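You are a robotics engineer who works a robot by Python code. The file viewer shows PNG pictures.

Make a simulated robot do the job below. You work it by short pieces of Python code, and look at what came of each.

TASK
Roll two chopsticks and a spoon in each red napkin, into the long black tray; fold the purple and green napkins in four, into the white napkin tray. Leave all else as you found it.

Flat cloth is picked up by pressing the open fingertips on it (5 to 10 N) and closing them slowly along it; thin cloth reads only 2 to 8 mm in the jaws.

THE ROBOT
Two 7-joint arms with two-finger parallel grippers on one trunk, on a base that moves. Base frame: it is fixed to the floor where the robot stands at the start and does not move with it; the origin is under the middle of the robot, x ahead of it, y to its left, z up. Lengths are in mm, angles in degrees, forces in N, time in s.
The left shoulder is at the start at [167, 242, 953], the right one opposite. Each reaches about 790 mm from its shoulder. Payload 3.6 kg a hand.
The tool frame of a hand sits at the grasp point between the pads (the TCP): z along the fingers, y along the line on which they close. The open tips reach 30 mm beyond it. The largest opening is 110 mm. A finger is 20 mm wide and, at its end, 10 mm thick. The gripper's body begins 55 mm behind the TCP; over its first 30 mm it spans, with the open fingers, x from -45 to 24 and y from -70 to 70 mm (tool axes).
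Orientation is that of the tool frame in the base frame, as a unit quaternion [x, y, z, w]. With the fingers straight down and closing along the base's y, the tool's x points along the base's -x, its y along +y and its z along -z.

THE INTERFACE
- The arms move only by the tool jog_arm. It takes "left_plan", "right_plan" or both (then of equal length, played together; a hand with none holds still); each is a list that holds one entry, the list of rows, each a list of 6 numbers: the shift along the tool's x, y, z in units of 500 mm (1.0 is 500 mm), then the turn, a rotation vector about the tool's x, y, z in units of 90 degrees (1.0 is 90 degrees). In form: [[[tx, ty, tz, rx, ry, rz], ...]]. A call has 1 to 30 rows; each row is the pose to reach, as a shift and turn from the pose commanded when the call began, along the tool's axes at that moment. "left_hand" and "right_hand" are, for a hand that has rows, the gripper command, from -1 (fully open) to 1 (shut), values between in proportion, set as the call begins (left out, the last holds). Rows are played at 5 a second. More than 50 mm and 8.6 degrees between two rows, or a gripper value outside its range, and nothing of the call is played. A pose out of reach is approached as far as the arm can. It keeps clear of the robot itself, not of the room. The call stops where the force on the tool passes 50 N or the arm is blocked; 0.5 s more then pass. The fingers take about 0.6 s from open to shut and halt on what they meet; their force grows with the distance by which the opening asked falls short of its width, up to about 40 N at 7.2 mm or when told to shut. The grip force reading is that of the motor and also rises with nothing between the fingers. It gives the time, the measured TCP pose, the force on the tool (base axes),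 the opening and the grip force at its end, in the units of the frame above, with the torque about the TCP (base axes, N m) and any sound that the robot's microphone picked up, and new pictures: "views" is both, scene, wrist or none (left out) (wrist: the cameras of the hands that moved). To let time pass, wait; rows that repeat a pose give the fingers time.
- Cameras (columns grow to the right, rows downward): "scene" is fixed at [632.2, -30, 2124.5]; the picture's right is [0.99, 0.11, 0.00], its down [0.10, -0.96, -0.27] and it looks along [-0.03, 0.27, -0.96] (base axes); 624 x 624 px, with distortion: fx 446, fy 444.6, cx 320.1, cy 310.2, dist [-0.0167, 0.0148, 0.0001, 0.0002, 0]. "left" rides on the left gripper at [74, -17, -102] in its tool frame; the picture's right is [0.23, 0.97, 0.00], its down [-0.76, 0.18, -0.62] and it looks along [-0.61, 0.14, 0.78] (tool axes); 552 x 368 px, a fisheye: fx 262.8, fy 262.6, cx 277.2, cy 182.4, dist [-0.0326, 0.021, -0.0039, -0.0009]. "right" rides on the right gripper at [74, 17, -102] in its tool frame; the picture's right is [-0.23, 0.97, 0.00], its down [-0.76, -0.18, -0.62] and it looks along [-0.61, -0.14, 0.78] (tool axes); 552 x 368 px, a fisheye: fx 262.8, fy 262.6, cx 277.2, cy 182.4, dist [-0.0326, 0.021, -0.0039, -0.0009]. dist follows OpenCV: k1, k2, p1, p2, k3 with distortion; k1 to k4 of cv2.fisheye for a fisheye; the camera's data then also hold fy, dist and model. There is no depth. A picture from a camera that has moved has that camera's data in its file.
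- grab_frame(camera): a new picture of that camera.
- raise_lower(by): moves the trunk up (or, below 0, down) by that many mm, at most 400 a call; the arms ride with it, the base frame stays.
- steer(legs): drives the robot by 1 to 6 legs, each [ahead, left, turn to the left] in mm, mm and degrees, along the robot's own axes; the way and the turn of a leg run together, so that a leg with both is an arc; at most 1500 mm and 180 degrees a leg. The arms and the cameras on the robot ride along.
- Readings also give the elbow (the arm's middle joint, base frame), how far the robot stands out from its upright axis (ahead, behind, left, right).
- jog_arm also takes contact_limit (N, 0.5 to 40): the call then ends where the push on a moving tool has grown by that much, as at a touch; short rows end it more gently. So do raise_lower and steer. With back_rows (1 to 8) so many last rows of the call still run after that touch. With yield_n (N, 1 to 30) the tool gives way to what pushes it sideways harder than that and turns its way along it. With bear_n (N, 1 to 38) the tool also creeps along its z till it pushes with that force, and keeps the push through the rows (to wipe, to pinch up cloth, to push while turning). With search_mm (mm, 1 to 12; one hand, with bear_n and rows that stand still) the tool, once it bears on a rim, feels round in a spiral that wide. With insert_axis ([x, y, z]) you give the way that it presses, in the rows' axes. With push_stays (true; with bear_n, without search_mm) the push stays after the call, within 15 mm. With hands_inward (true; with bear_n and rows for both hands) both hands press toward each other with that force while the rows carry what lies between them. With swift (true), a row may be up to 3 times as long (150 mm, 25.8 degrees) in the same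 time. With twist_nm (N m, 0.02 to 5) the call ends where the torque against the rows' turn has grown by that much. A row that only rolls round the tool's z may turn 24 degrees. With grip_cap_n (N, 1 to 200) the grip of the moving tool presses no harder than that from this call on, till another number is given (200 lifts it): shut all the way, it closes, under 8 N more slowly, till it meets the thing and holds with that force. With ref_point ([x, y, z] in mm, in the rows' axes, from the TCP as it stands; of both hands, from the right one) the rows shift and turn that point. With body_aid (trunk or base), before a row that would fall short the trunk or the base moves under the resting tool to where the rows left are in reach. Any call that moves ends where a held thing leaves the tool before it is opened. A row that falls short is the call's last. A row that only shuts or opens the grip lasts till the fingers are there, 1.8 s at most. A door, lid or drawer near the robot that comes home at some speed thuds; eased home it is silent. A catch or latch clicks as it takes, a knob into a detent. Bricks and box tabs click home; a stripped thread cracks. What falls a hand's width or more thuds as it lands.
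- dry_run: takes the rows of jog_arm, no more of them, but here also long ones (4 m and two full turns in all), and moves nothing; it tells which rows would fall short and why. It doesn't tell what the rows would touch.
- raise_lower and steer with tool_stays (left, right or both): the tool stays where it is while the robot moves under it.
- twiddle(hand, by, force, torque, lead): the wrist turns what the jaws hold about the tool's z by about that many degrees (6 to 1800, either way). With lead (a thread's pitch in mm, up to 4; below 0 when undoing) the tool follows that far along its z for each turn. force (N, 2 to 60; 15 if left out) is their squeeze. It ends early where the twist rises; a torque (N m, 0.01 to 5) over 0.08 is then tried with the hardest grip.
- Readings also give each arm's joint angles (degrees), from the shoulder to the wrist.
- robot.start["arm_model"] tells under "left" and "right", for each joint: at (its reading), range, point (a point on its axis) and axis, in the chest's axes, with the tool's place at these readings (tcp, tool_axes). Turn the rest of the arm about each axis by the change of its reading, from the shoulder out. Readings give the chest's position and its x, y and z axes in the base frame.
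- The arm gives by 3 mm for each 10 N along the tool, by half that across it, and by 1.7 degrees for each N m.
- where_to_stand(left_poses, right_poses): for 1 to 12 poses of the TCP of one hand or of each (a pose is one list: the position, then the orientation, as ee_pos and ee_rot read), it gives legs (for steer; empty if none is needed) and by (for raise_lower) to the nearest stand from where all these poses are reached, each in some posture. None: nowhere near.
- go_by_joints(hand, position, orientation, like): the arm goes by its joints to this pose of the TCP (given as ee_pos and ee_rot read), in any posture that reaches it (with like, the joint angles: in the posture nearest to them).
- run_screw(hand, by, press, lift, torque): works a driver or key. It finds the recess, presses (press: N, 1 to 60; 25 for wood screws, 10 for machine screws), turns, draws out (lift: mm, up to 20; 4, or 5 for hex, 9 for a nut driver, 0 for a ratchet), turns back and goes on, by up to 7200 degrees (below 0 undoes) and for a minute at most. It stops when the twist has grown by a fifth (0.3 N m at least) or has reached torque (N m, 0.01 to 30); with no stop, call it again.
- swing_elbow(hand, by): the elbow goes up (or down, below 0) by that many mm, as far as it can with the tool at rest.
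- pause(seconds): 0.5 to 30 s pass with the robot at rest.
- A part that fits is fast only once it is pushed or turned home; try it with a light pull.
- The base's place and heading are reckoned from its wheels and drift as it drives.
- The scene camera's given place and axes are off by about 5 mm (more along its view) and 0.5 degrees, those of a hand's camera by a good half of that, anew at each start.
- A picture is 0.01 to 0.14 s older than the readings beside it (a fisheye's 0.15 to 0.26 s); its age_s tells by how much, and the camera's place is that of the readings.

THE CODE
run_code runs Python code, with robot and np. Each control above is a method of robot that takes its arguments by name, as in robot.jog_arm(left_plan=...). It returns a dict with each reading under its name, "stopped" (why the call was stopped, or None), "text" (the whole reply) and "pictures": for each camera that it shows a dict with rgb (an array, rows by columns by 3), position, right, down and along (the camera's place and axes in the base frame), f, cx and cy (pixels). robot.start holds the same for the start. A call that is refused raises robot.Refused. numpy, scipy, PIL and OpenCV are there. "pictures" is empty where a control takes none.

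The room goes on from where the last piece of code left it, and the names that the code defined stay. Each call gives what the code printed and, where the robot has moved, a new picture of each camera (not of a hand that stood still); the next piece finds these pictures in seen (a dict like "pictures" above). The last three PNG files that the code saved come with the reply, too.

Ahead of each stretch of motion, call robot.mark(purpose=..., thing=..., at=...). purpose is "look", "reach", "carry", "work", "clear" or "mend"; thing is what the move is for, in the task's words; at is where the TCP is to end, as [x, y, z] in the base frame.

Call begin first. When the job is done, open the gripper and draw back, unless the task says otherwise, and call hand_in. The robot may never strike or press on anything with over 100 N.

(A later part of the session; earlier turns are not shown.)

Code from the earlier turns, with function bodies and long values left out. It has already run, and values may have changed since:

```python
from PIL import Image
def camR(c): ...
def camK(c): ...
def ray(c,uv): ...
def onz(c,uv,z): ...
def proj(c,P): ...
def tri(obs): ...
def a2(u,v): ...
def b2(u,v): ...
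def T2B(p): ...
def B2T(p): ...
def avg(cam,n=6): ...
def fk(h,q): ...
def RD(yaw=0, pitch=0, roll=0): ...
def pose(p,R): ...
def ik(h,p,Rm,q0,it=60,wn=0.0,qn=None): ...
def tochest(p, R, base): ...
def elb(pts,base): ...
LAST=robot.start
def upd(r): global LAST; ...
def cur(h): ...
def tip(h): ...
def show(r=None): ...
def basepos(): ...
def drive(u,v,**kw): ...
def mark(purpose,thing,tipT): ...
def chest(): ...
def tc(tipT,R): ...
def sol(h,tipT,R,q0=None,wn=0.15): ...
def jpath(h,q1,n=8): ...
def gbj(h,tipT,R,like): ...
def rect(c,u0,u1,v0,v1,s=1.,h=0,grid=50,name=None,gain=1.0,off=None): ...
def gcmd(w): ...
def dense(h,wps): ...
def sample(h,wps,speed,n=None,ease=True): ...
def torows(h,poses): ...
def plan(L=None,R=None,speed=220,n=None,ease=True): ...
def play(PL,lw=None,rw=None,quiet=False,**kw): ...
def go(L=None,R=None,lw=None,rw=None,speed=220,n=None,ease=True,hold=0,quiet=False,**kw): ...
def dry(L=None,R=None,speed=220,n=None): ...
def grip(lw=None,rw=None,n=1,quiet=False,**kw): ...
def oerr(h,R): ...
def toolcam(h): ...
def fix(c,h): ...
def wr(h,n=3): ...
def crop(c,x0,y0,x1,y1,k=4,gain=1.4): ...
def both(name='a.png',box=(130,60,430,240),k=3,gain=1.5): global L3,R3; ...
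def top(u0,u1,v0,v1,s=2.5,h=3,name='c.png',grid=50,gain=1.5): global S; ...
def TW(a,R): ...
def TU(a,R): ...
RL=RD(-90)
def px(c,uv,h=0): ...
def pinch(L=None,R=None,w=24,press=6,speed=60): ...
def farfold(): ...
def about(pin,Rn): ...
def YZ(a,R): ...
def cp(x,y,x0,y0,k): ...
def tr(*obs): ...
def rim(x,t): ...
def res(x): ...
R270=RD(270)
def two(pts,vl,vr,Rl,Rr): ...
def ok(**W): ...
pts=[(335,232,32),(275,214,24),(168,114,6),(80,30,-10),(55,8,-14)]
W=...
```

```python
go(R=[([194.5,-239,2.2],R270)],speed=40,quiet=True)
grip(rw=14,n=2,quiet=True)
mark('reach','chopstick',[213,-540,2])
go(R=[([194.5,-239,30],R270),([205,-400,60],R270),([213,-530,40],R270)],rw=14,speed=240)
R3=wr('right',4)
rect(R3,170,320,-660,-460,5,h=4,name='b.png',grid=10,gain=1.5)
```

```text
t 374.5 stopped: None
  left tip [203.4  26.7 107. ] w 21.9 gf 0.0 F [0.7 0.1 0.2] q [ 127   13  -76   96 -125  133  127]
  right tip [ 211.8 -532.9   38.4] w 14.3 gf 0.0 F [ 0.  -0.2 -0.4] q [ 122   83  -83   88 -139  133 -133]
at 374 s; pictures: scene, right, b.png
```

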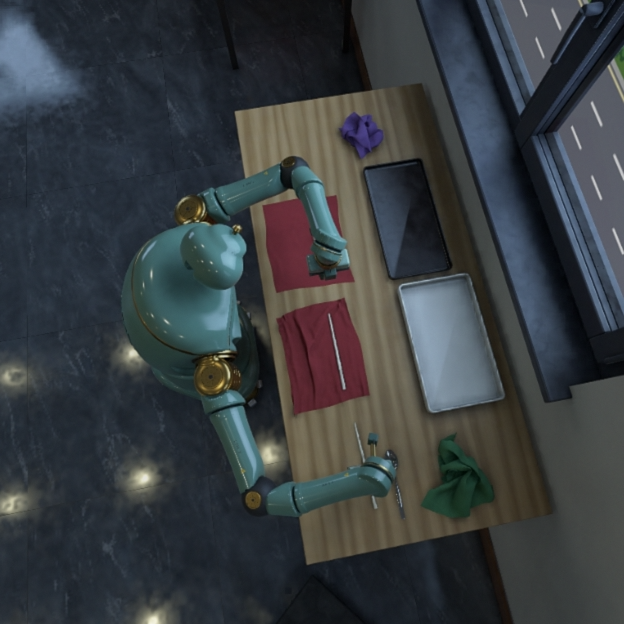

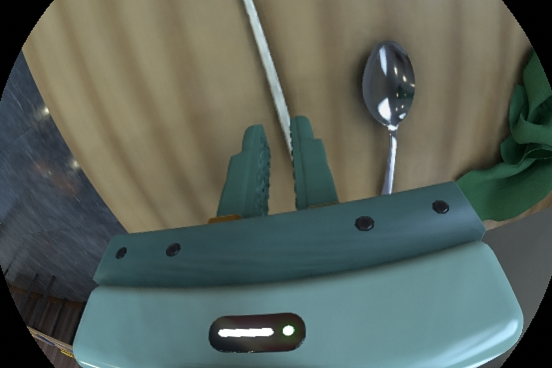

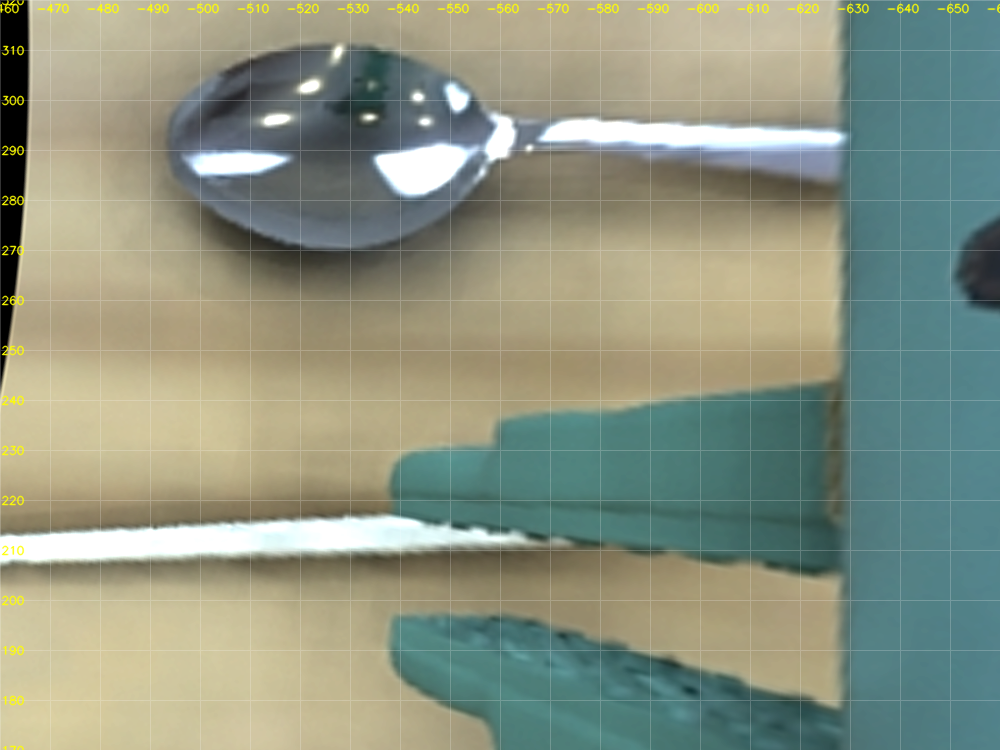

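```python
Rb=RD(272.5)
go(R=[([213.5,-540,16],Rb)],rw=24,speed=100,quiet=True)
go(R=[([213.5,-540,1.5],Rb)],speed=60,hold=1)
grip(rw=0,n=2,grip_cap_n=25)
if 3<LAST['right_width']<9:
    mark('carry','chopstick',[173.5,-201,3])
    go(R=[([213,-540,25],Rb),([190,-380,55],R270),([173.5,-201,24],R270)],speed=220)
    go(R=[([173.5,-201,3],R270)],speed=60,hold=1)
    R3=wr('right',3);rect(R3,140,240,-300,-120,5,h=4,name='b.png',grid=10,gain=1.5)
```

```text
t 376.2 stopped: None
  left tip [203.5  26.7 106.9] w 21.9 gf 0.1 F [ 0.6 -0.5  0.7] q [ 127   13  -76   96 -125  133  127]
  right tip [ 212.7 -540.6    1.1] w 24.2 gf 0.0 F [-0.1  0.   0. ] q [ 116   84  -83   88 -132  123 -130]
t 377.4 stopped: None
  left tip [203.3  26.8 107.1] w 21.9 gf 0.0 F [ 0.7 -0.   0.4] q [ 127   13  -76   96 -125  133  127]
  right tip [ 212.7 -540.8    1.6] w 6.1 gf 31.1 F [ 0.1 -0.2  2.2] q [ 116   84  -83   88 -132  122 -130]
t 380.0 stopped: None
  left tip [203.5  26.7 107. ] w 21.9 gf 0.1 F [ 0.2 -0.4  0.6] q [ 127   13  -76   96 -125  133  127]
  right tip [ 176.2 -199.3   23.6] w 6.1 gf 31.7 F [ 0.6  0.7 -0.5] q [ 112   54  -72  126 -129  131  -64]
t 381.0 stopped: None
  left tip [203.5  26.8 107. ] w 21.9 gf 0.1 F [ 0.  -0.3  0.4] q [ 127   13  -76   96 -125  133  127]
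  right tip [ 171.5 -201.3    2.9] w 6.1 gf 31.0 F [0.3 0.6 0.5] q [ 108   55  -72  128 -131  128  -61]
at 381 s; pictures: scene, right, b.png
```

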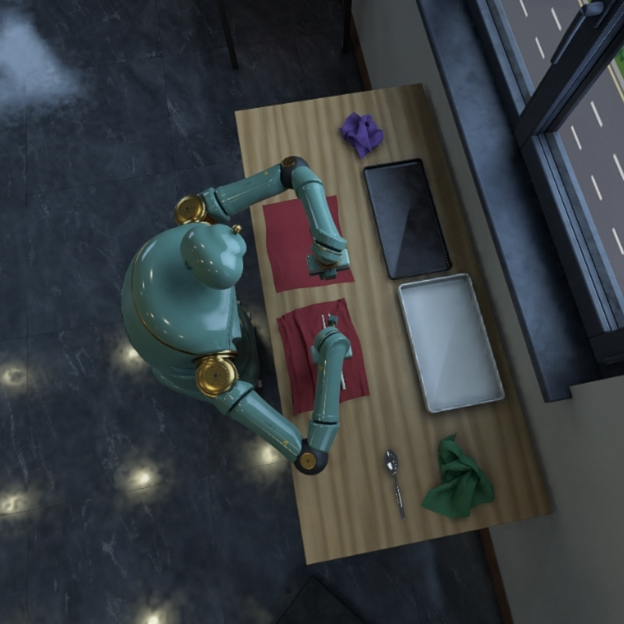

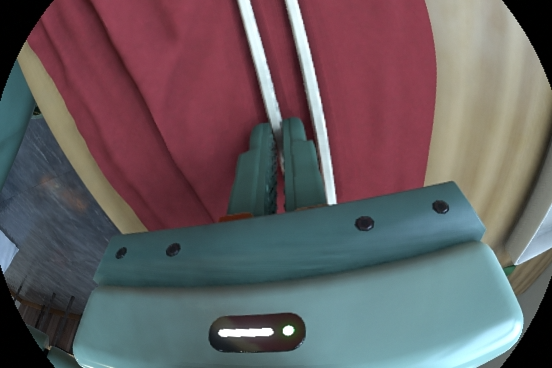

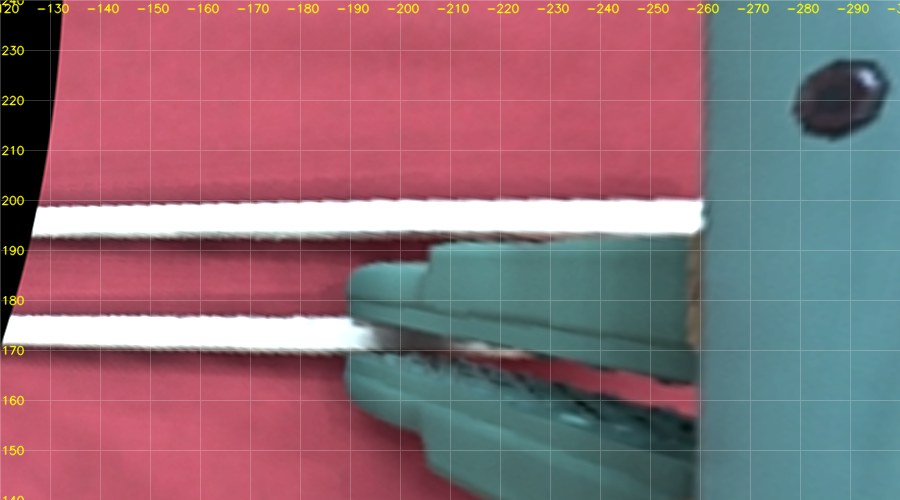

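```python
grip(rw=12,n=2,quiet=True)
mark('reach','spoon',[290,-580,2])
go(R=[([171.5,-201,30],R270),([230,-400,65],R270),([290,-560,45],R270)],rw=12,speed=240)
R3=wr('right',6)
rect(R3,240,340,-680,-480,5,h=6,name='b.png',grid=10,gain=1.5)
Image.fromarray(crop(R3,170,0,370,200,k=4,gain=1.5)).save('a.png')
```

```text
t 384.4 stopped: None
  left tip [203.5  26.7 107. ] w 21.9 gf 0.0 F [0.3 0.3 0.3] q [ 127   13  -76   96 -125  133  127]
  right tip [ 289.9 -558.3   43.5] w 12.0 gf 0.1 F [-0.4 -0.1  0.2] q [ 127   67  -90   60 -138  128 -142]
at 384 s; pictures: scene, right, b.png, a.png
```

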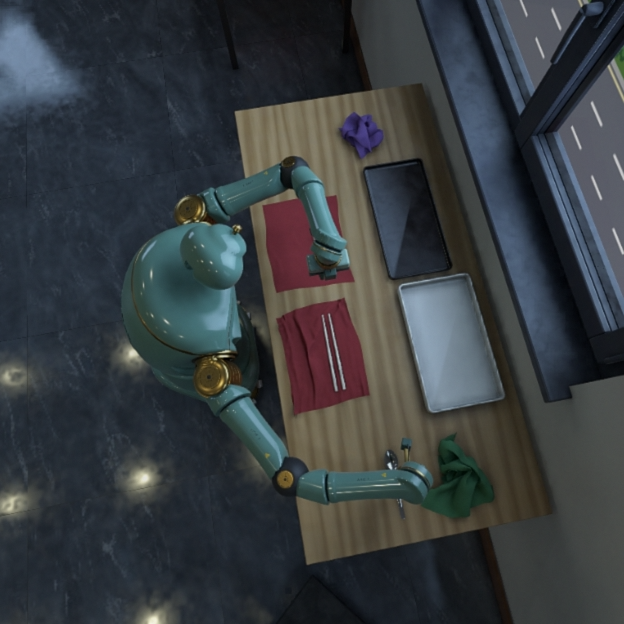

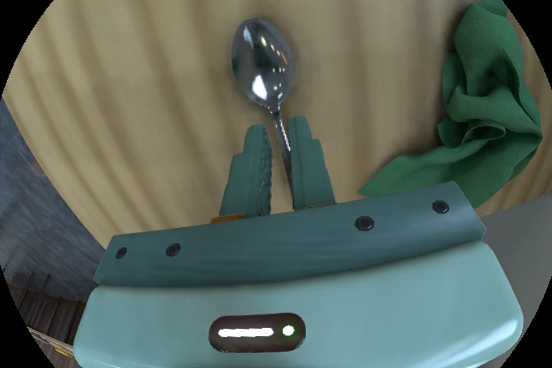

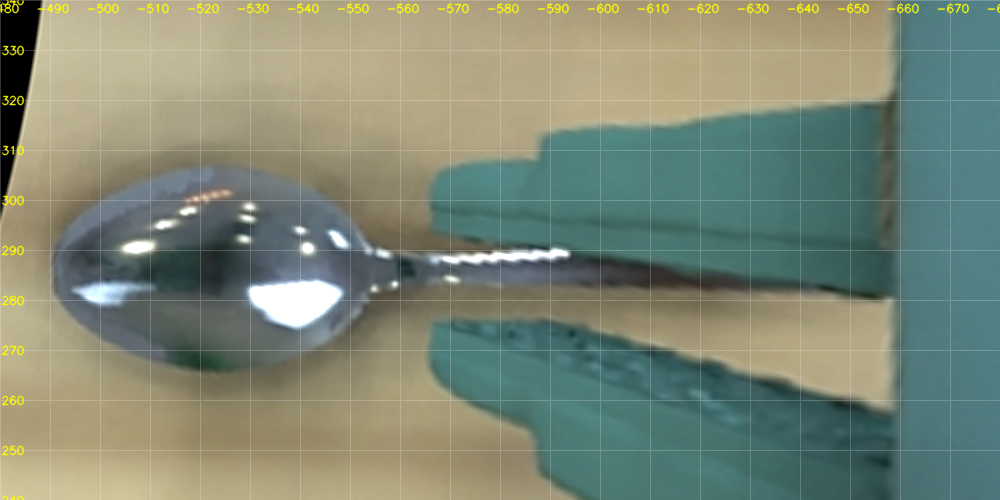

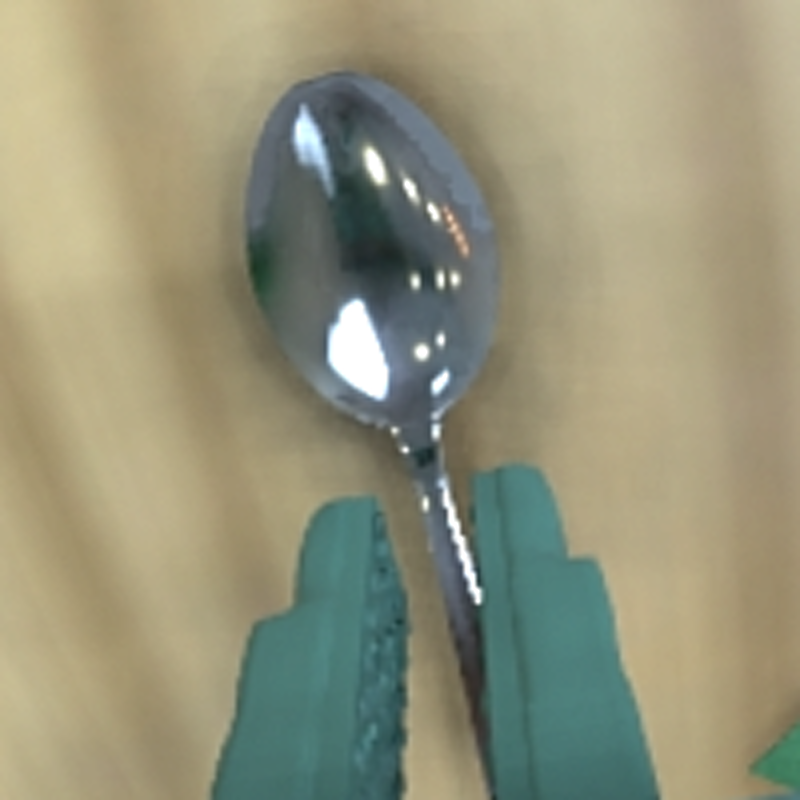

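```python
go(R=[([288,-573,24],R270)],rw=26,speed=90,quiet=True)
go(R=[([288,-573,2.5],R270)],speed=60,hold=1)
grip(rw=0,n=2,grip_cap_n=25)
if 3<LAST['right_width']<9:
    mark('carry','spoon',[184.5,-170,10])
    go(R=[([288,-573,28],R270),([230,-370,60],R270),([184,-170,30],R270)],speed=200)
    go(R=[([184,-170,10.5],R270)],speed=40,contact_limit=2)
    R3=wr('right',3);rect(R3,140,240,-280,-90,5,h=8,name='b.png',grid=10,gain=1.5)
```

```text
t 386.4 stopped: None
  left tip [203.6  26.7 106.9] w 21.9 gf 0.0 F [-0.8 -0.8 -0.3] q [ 127   13  -76   96 -125  133  127]
  right tip [ 287.7 -574.6    1.3] w 26.1 gf 0.0 F [-0.1  0.3  0.1] q [ 120   68  -87   59 -133  120 -139]
t 388.2 stopped: None
  left tip [203.5  26.7 106.9] w 21.9 gf 0.0 F [ 1.3  0.5 -1. ] q [ 127   13  -76   96 -125  133  127]
  right tip [ 287.4 -574.7    1.7] w 5.4 gf 23.7 F [ 0.1 -0.1  0.8] q [ 120   68  -87   60 -133  120 -139]
t 391.2 stopped: None
  left tip [203.4  26.8 107. ] w 21.9 gf 0.1 F [-0.9 -0.2  0.4] q [ 127   13  -76   96 -125  133  127]
  right tip [ 182.3 -169.6   30.8] w 5.4 gf 23.9 F [-0.2 -0.1 -0.2] q [ 112   47  -71  123 -131  134  -61]
t 392.5 stopped: None
  left tip [203.5  26.8 106.9] w 21.9 gf 0.0 F [-0.4  0.3 -0.6] q [ 127   13  -76   96 -125  133  127]
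  right tip [ 184.1 -168.1    9.9] w 5.4 gf 23.7 F [-0.1  0.6  0.2] q [ 109   47  -72  124 -133  131  -60]
at 392 s; pictures: scene, right, b.png
```

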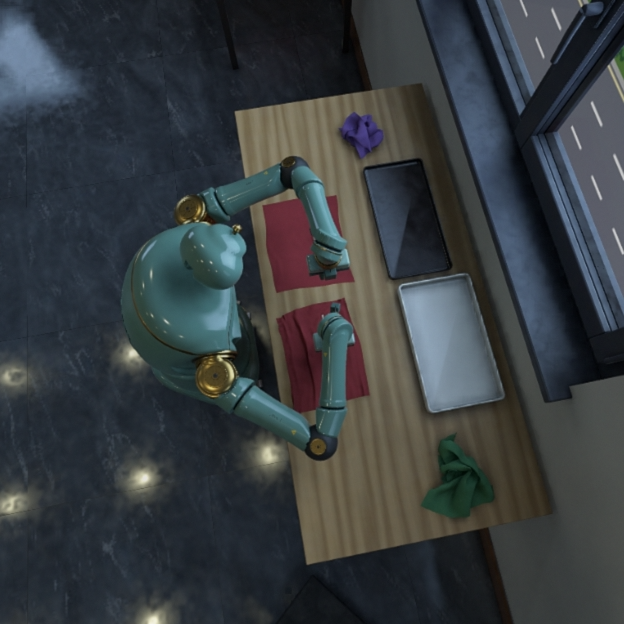

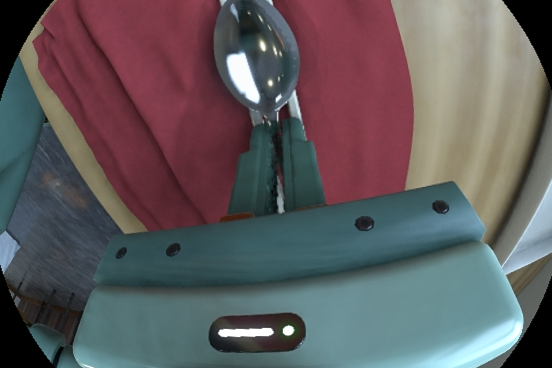

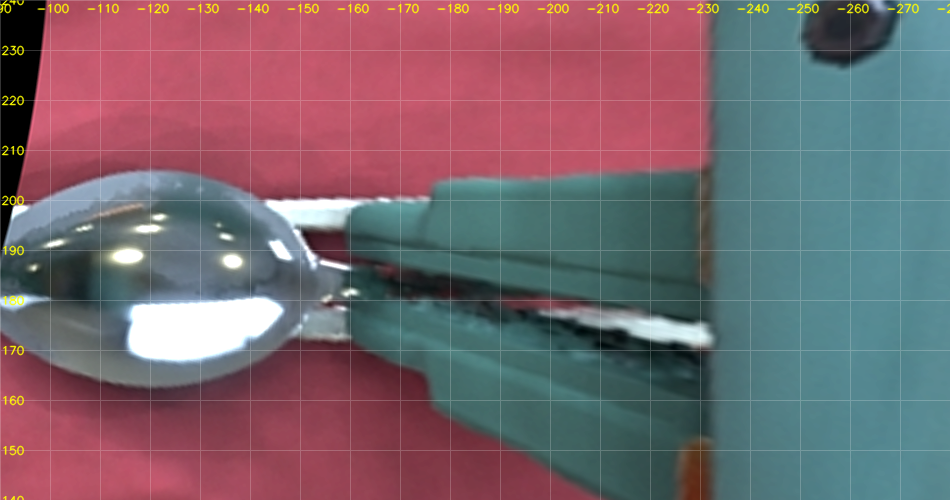

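```python
grip(rw=13,n=2,quiet=True)
mark('reach','red napkin',[242,-177,2])
W=dict(L=[([222,0,80],RL),([236,-34,32],RL)],R=[([184,-168,42],R270),([220,-250,62],R270),([248,-320,32],R270)])
if ok(**W):
    go(**W,speed=170,quiet=True)
    grip(lw=26,rw=26,n=1)
    L3=wr('left',4);R3=wr('right',4)
    Image.fromarray(np.hstack([rect(L3,130,290,-110,10,4.5,h=2,grid=10,gain=1.8),rect(R3,130,290,-370,-250,4.5,h=2,grid=10,gain=1.5)])).save('a.png')
    top(0,420,-420,20,2.5,name='top2.png')
```

```text
6 every row is in reach
t 396.5 stopped: None
  left tip [237.7 -35.3  34.4] w 25.7 gf 0.0 F [-0.6  0.4  0.4] q [ 120    2  -81   84 -129  124  128]
  right tip [ 247.4 -320.7   33. ] w 25.4 gf 0.1 F [0.4 0.3 0.2] q [ 118   64  -80  106 -130  129  -92]
at 397 s; pictures: scene, right, left, a.png, top2.png
```

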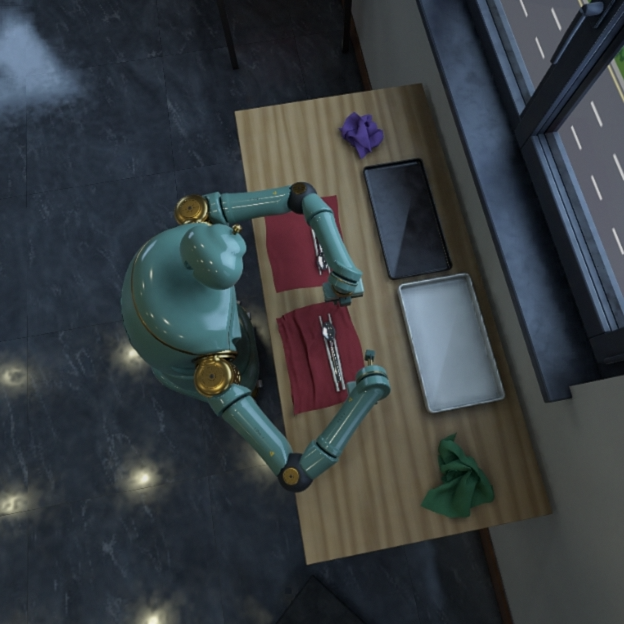

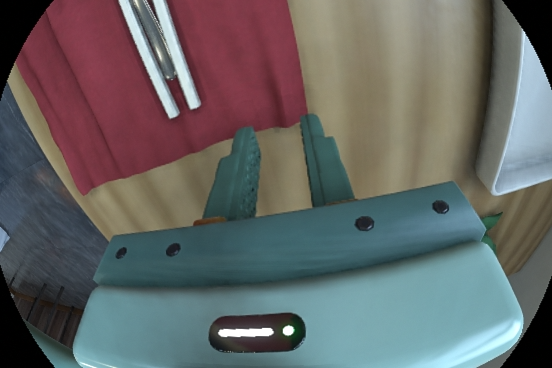

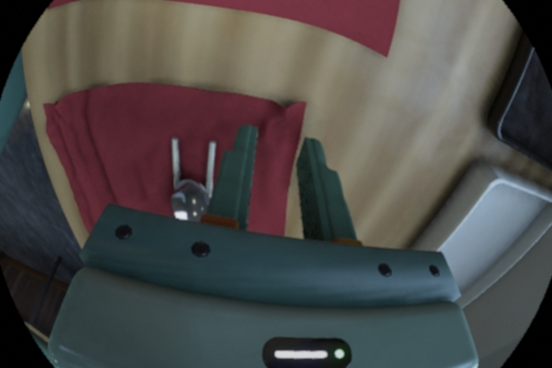

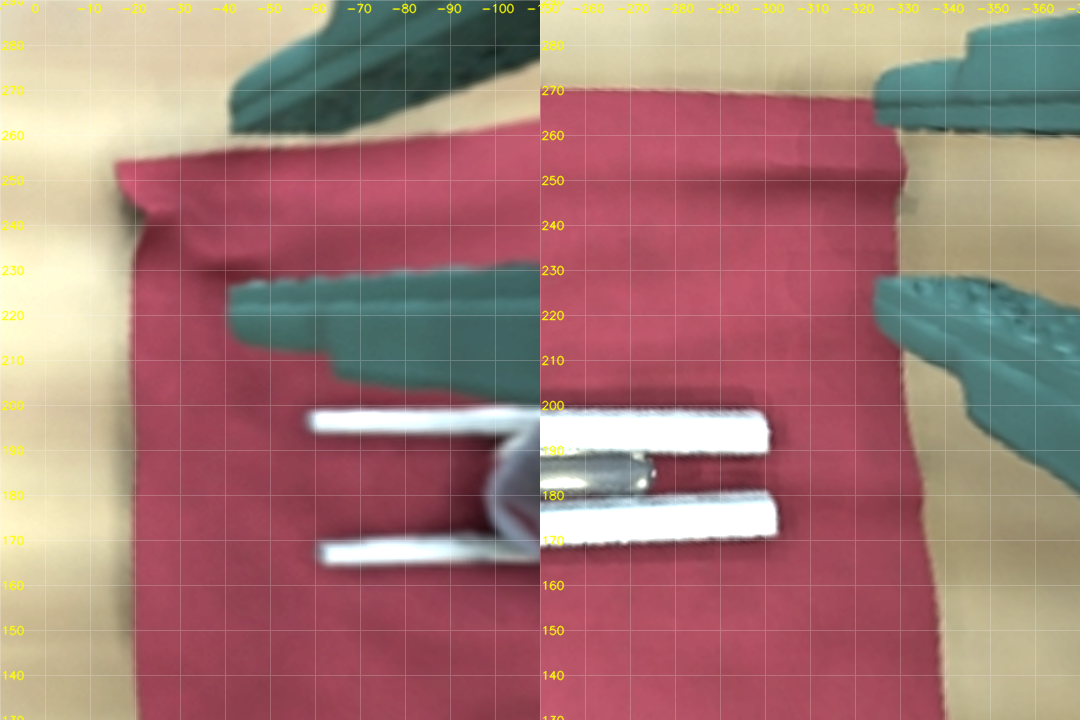

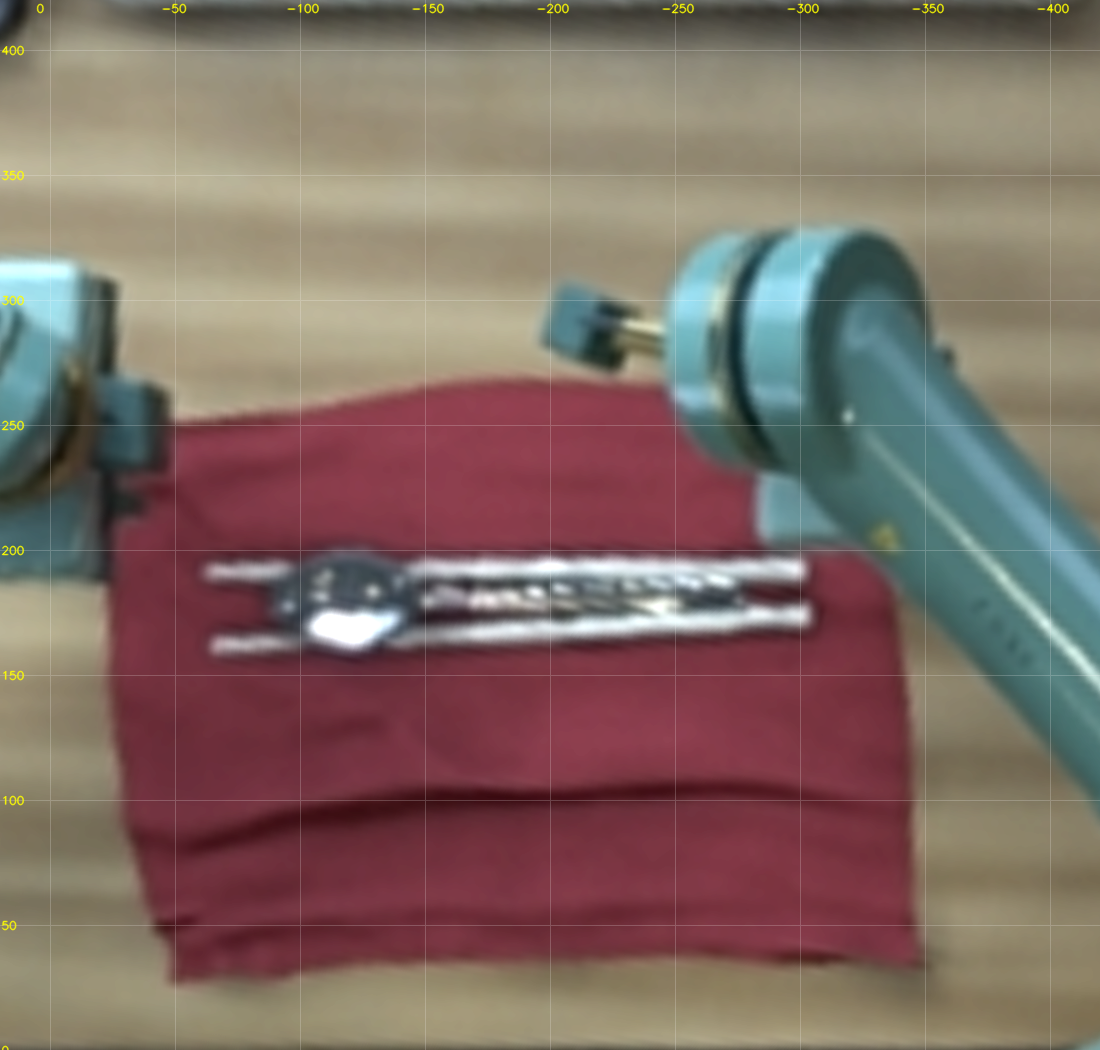

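```python
pinch(L=([238,-31,3],RL),R=([250.5,-319,3],R270),w=26)
mark('work','red napkin',[162,-175,14])
W=dict(L=[([228,-31,26],TW(5,RL)),([200,-31,40],TW(14,RL)),([175,-31,30],TW(23,RL)),([162,-31,15],TW(28,RL))],
       R=[([238,-320,30],TW(5,R270)),([202,-321,46],TW(14,R270)),([174,-321,32],TW(23,R270)),([158,-321,14],TW(28,R270))])
if LAST['left_width']>0.6 and LAST['right_width']>0.6 and ok(**W):
    go(**W,lw=0,rw=0,grip_cap_n=20,speed=70,hold=1)
    both('a.png',box=(100,0,460,240),k=3)
    top(0,320,-400,20,2.5,name='top2.png')
```

```text
t 401.7 stopped: None
  left tip [237.2 -30.2   1.3] w 2.1 gf 9.4 F [ 0.5 -1.   5.7] q [ 115    3  -81   86 -133  123  129]
  right tip [ 251.  -318.5    0.3] w 2.2 gf 9.1 F [-0.2  0.4  5.5] q [ 113   64  -79  107 -130  123  -89]
5 right hand would fall short: row 5 (row 5: joint 4 at its end (1 is at the shoulder); short by 19.0 mm and 4.0 degrees; the last pose is in reach with the trunk moved by 100.0 mm; with body_aid the robot looks for a place from which the rows are in reach)
at 402 s; pictures: scene, right, left
```

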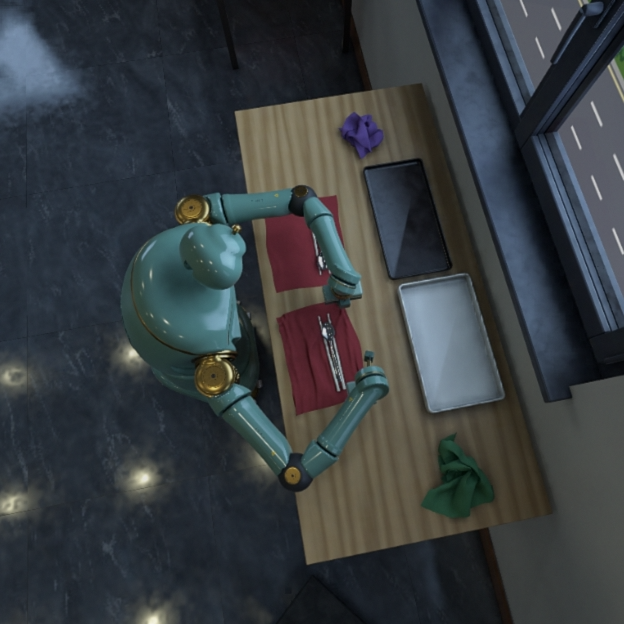

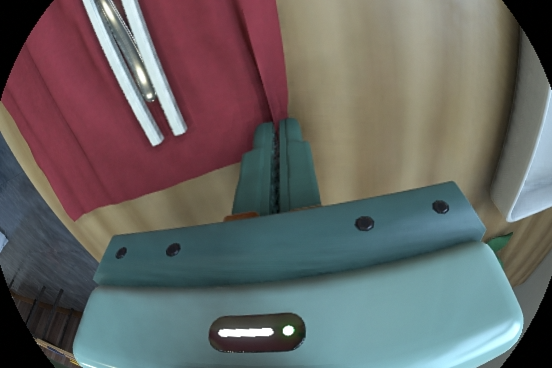

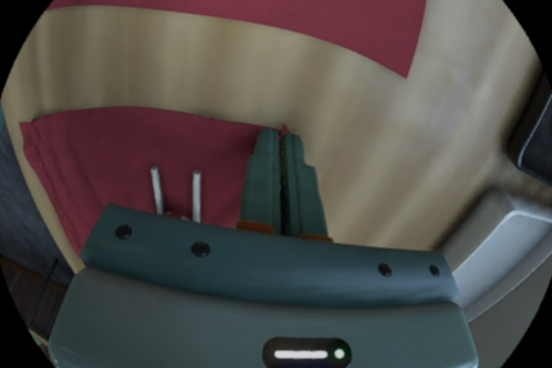

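```python
W=dict(L=[([228,-31,26],TW(5,RL)),([200,-31,40],TW(14,RL)),([175,-31,30],TW(23,RL)),([162,-31,15],TW(28,RL))],
       R=[([238,-320,30],TW(4,R270)),([202,-321,46],TW(10,R270)),([174,-321,32],TW(16,R270)),([159,-321,14],TW(19,R270))])
if ok(**W):
    go(**W,lw=0,rw=0,grip_cap_n=20,speed=70,hold=1)
    both('a.png',box=(100,0,460,240),k=3)
    top(0,320,-400,20,2.5,name='top2.png')
```

```text
5 every row is in reach
t 404.6 stopped: None
  left tip [161.8 -31.6  13. ] w 2.2 gf 19.2 F [-0.1  0.1  0.7] q [ 121    1  -88  119 -153  128  160]
  right tip [ 158.7 -320.4   12.8] w 1.9 gf 20.6 F [-0.2  1.  -0.3] q [ 109   88  -72  142 -129  106  -68]
at 405 s; pictures: scene, right, left, a.png, top2.png
```

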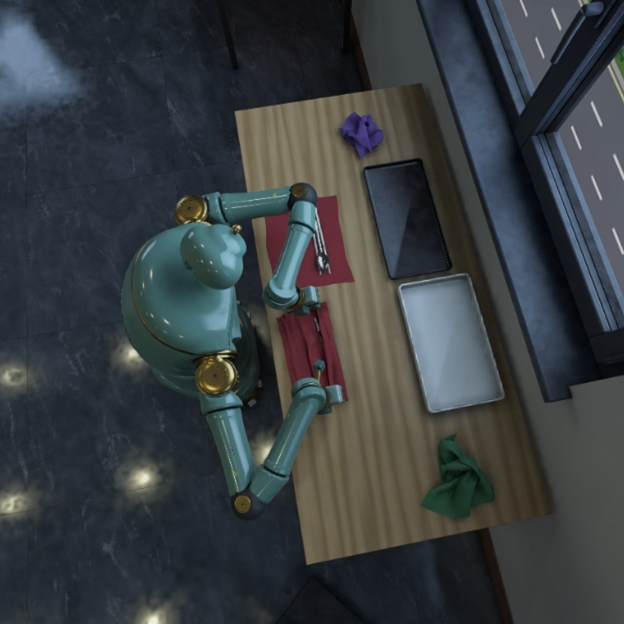

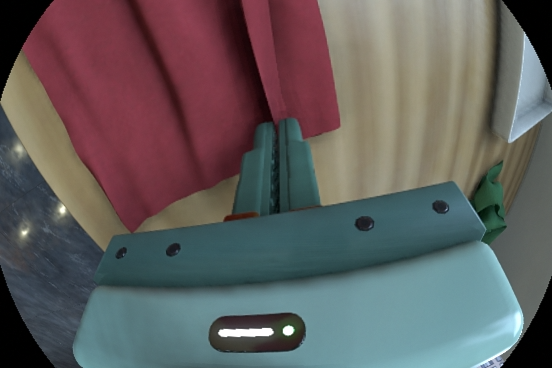

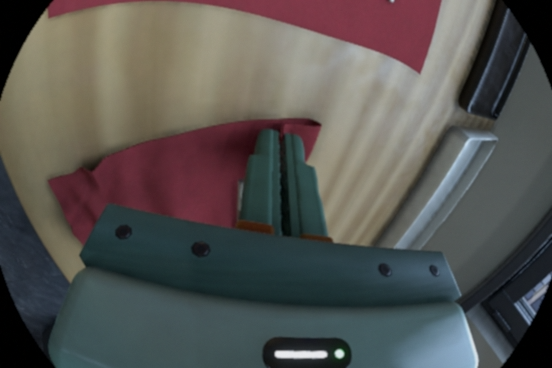

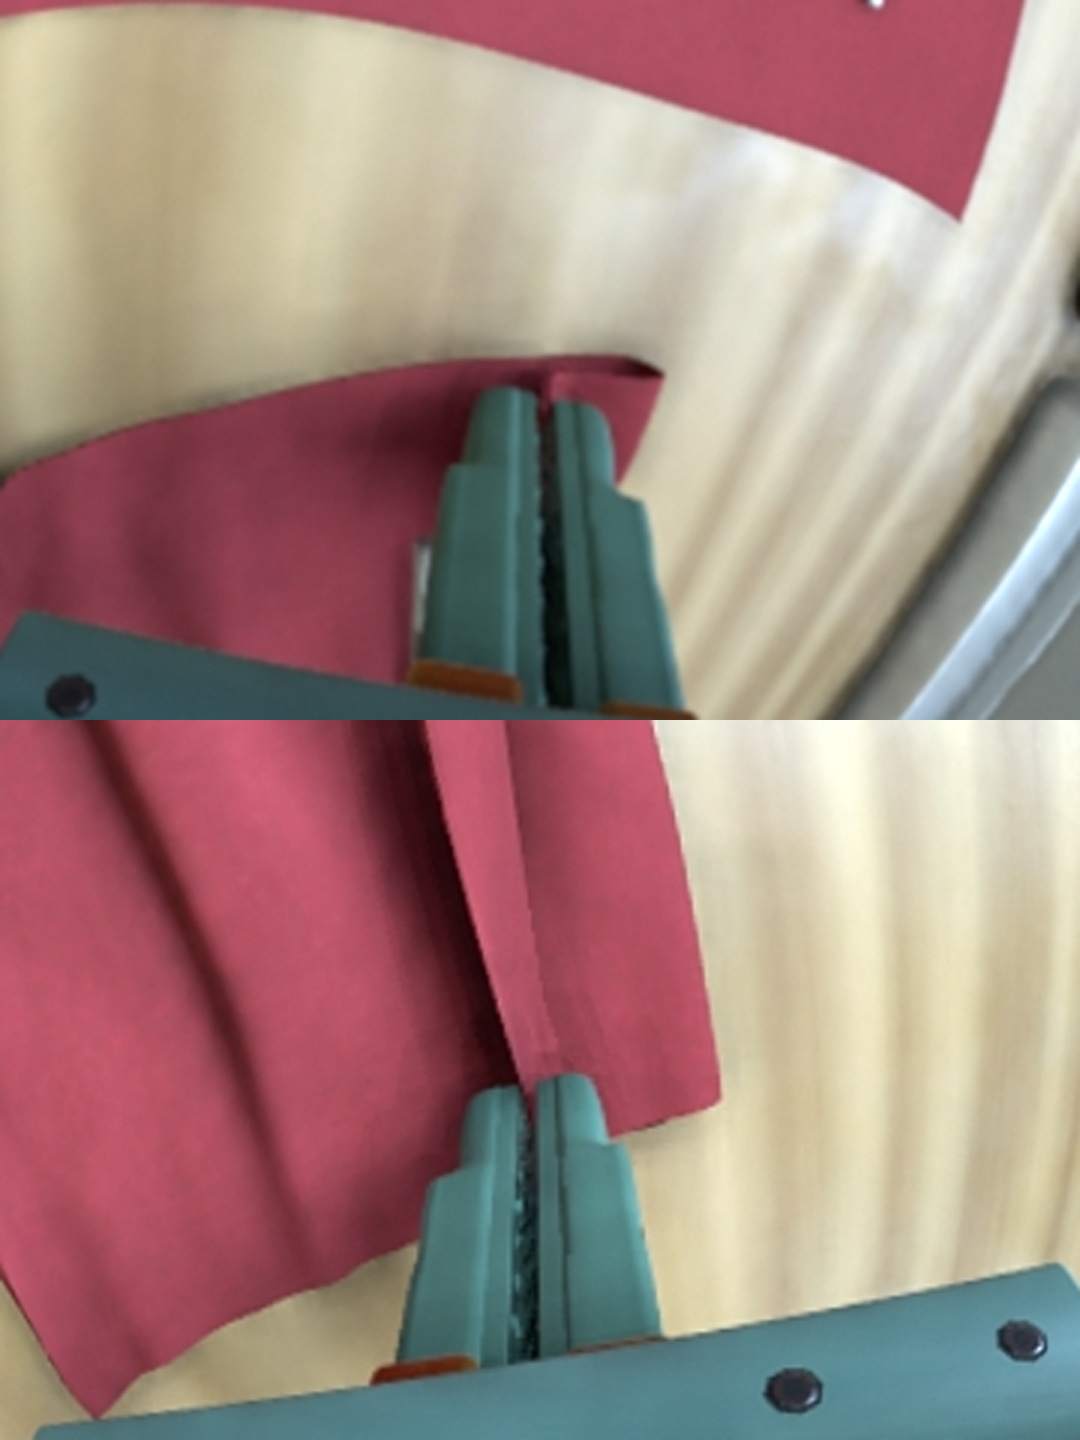

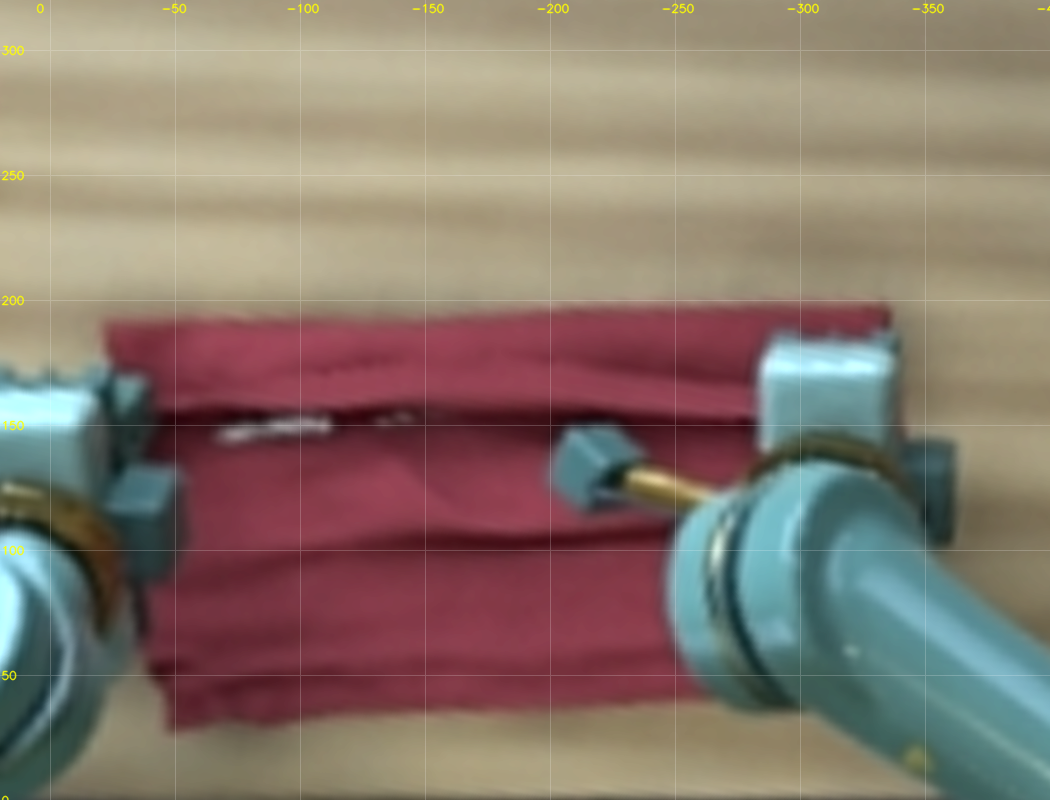

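```python
go(L=[([154,-31,9],TW(28,RL))],R=[([156,-321,10],TW(18,R270))],speed=40,quiet=True)
grip(lw=24,rw=24,n=2,quiet=True)
mark('reach','red napkin',[50,-195,2])
W=dict(L=[([146,-31,32],TW(24,RL)),([100,-45,50],TW(5,RL)),([48,-58,30],TW(-12,RL))],R=[([150,-321,34],TW(14,R270)),([105,-328,52],TW(-3,R270)),([56,-333,30],TW(-13,R270))])
if ok(**W):
    go(**W,speed=130)
    L3=wr('left',4);R3=wr('right',4)
    Image.fromarray(np.hstack([rect(L3,0,210,-120,0,4.5,h=2,grid=10,gain=1.8),rect(R3,0,210,-380,-260,4.5,h=2,grid=10,gain=1.5)])).save('a.png')
    top(0,320,-400,20,2.5,name='top2.png')
```

```text
7 every row is in reach
t 408.8 stopped: None
  left tip [ 48.2 -56.6  26.2] w 24.2 gf 0.1 F [-0.1 -0.7  0.9] q [ 108   -5  -72  108 -129  134  155]
  right tip [  55.3 -332.8   30.7] w 24.1 gf 0.0 F [-0.4 -0.1 -0.2] q [ 113   86  -71  137 -121  141  -89]
at 409 s; pictures: scene, right, left, a.png, top2.png
```

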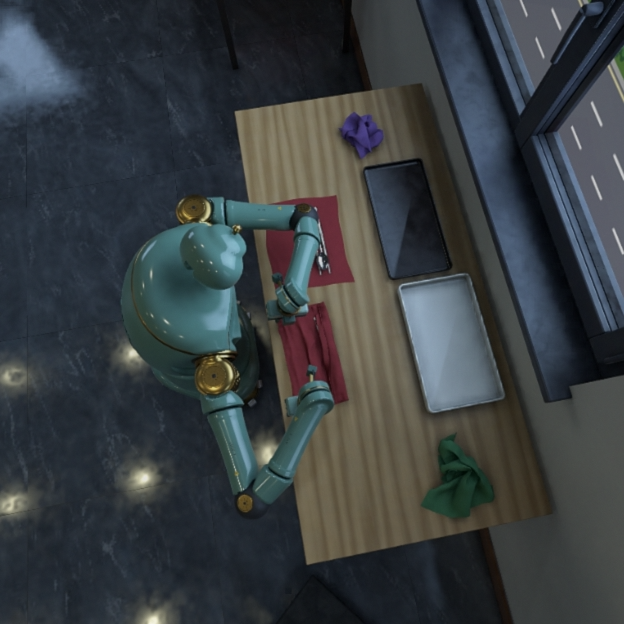

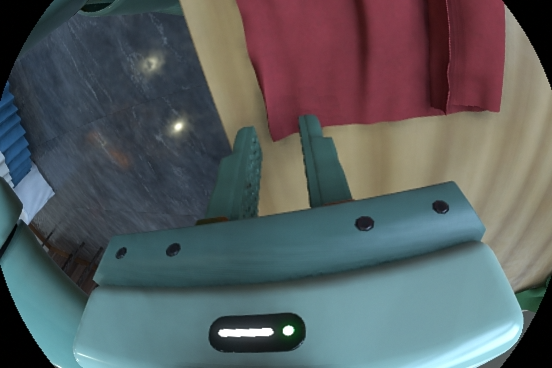

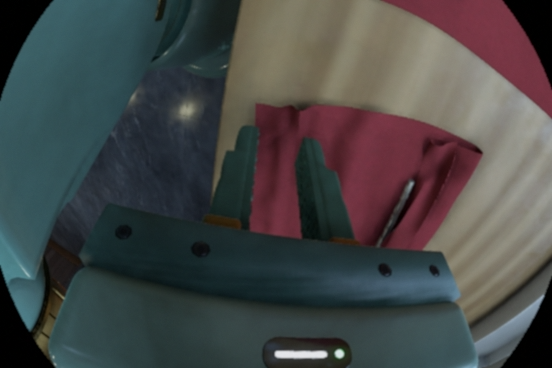

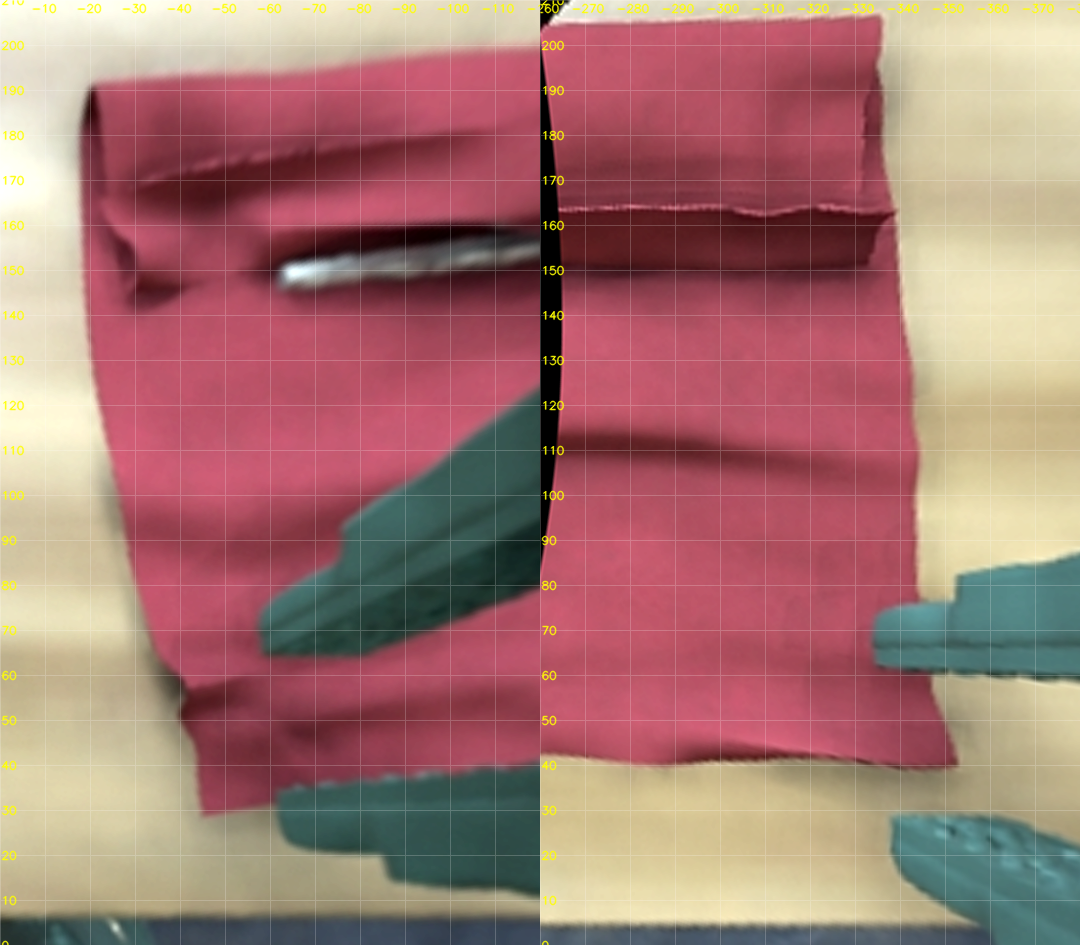

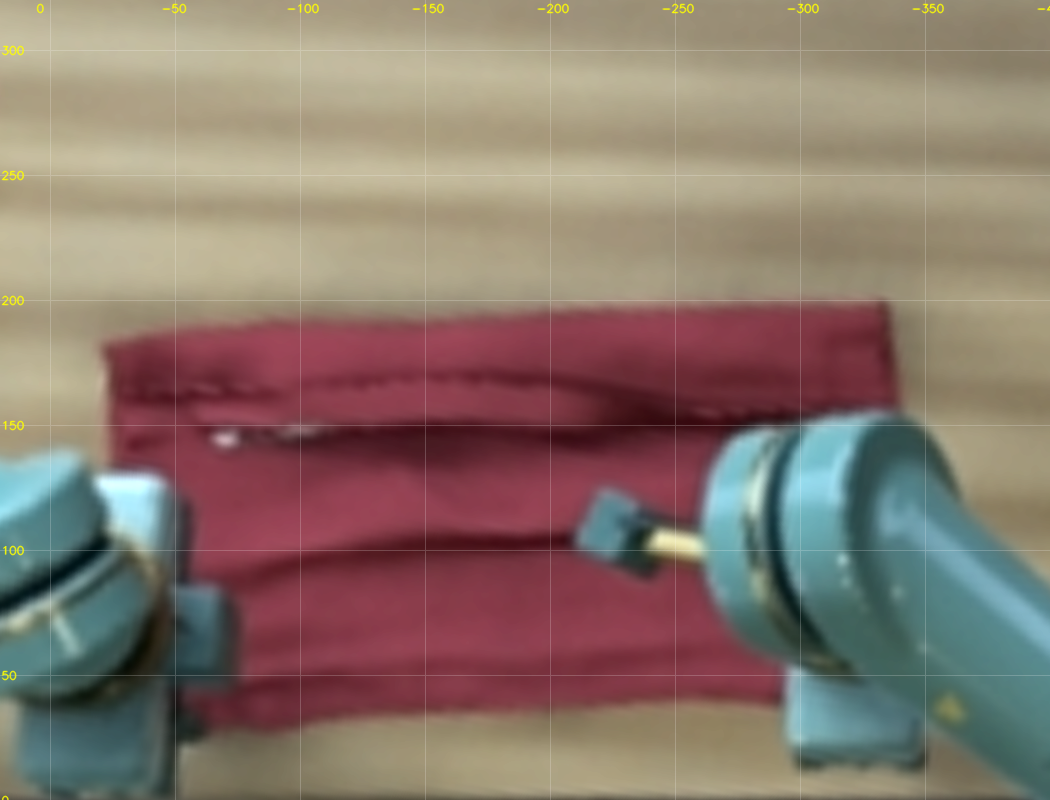

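```python
for t in(0,-2,-4):
    dry(L=[([44,-57,3],TW(t,RL))],R=[([55,-339,3],TW(t,R270))])
for t in (6,10,14):
    dry(R=[([55,-339,3],TU(t,R270))])
print(basepos())
```

```text
3 right hand would fall short: row 3 (row 3: joint 4 at its end (1 is at the shoulder); short by 9.0 mm and 3.0 degrees; the last pose is in reach with the trunk moved by 50.0 mm; with body_aid the robot looks for a place from which the rows are in reach)
3 right hand would fall short: row 3 (row 3: joint 4 at its end (1 is at the shoulder); short by 5.0 mm and 2.0 degrees; the last pose is in reach with the trunk moved by 50.0 mm; with body_aid the robot looks for a place from which the rows are in reach)
3 every row is in reach
3 every row is in reach
4 every row is in reach
4 every row is in reach
(array([-306.9,   12.3]), np.float64(0.6999999999999993))
at 409 s; pictures: scene
```

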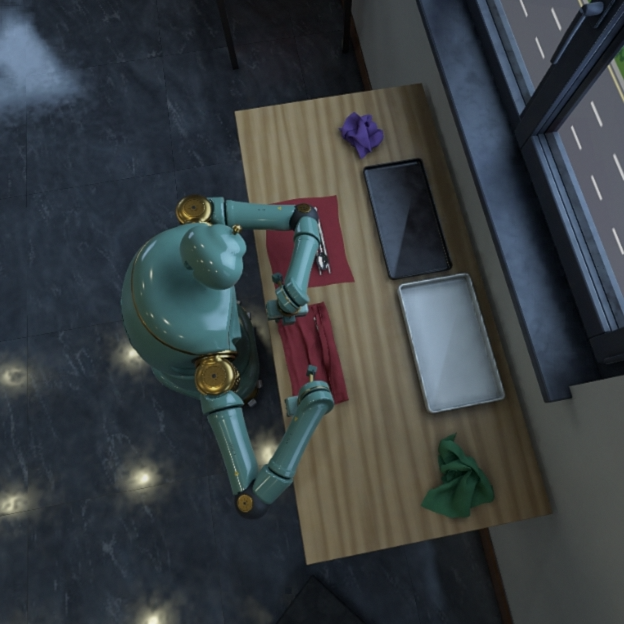

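```python
Rr=TU(6,R270)
go(L=[([45,-57,14],RL)],R=[([56,-335,14],Rr)],speed=70,quiet=True)
pinch(L=([45,-57,3],RL),R=([56,-335,3],Rr),w=24)
mark('work','red napkin',[244,-180,14])
W=dict(L=[([62,-50,40],TW(-5,RL)),([125,-40,78],TW(-10,RL)),([190,-36,62],TW(-16,RL)),([225,-36,34],TW(-20,RL)),([238,-36,18],TW(-22,RL))],
       R=[([74,-331,40],TW(-6,TU(4,R270))),([138,-326,78],TW(-11,R270)),([203,-323,62],TW(-17,R270)),([238,-323,34],TW(-21,R270)),([252,-323,18],TW(-22,R270))])
if LAST['left_width']>0.6 and LAST['right_width']>0.6 and ok(**W):
    go(**W,lw=0,rw=0,grip_cap_n=20,speed=90,hold=1)
both('a.png',box=(100,0,460,240),k=3)
top(60,320,-400,20,2.5,name='top2.png')
```

```text
t 416.8 stopped: None
  left tip [ 45.6 -58.5   1.3] w 2.3 gf 9.6 F [-0.4  0.5  6. ] q [ 109   -6  -77  116 -137  131  163]
  right tip [  58.9 -335.2    2.7] w 0.6 gf 0.1 F [0.  0.  0.8] q [ 110  100  -74  144 -112  113  -82]
at 418 s; pictures: scene, right, left, a.png, top2.png
```

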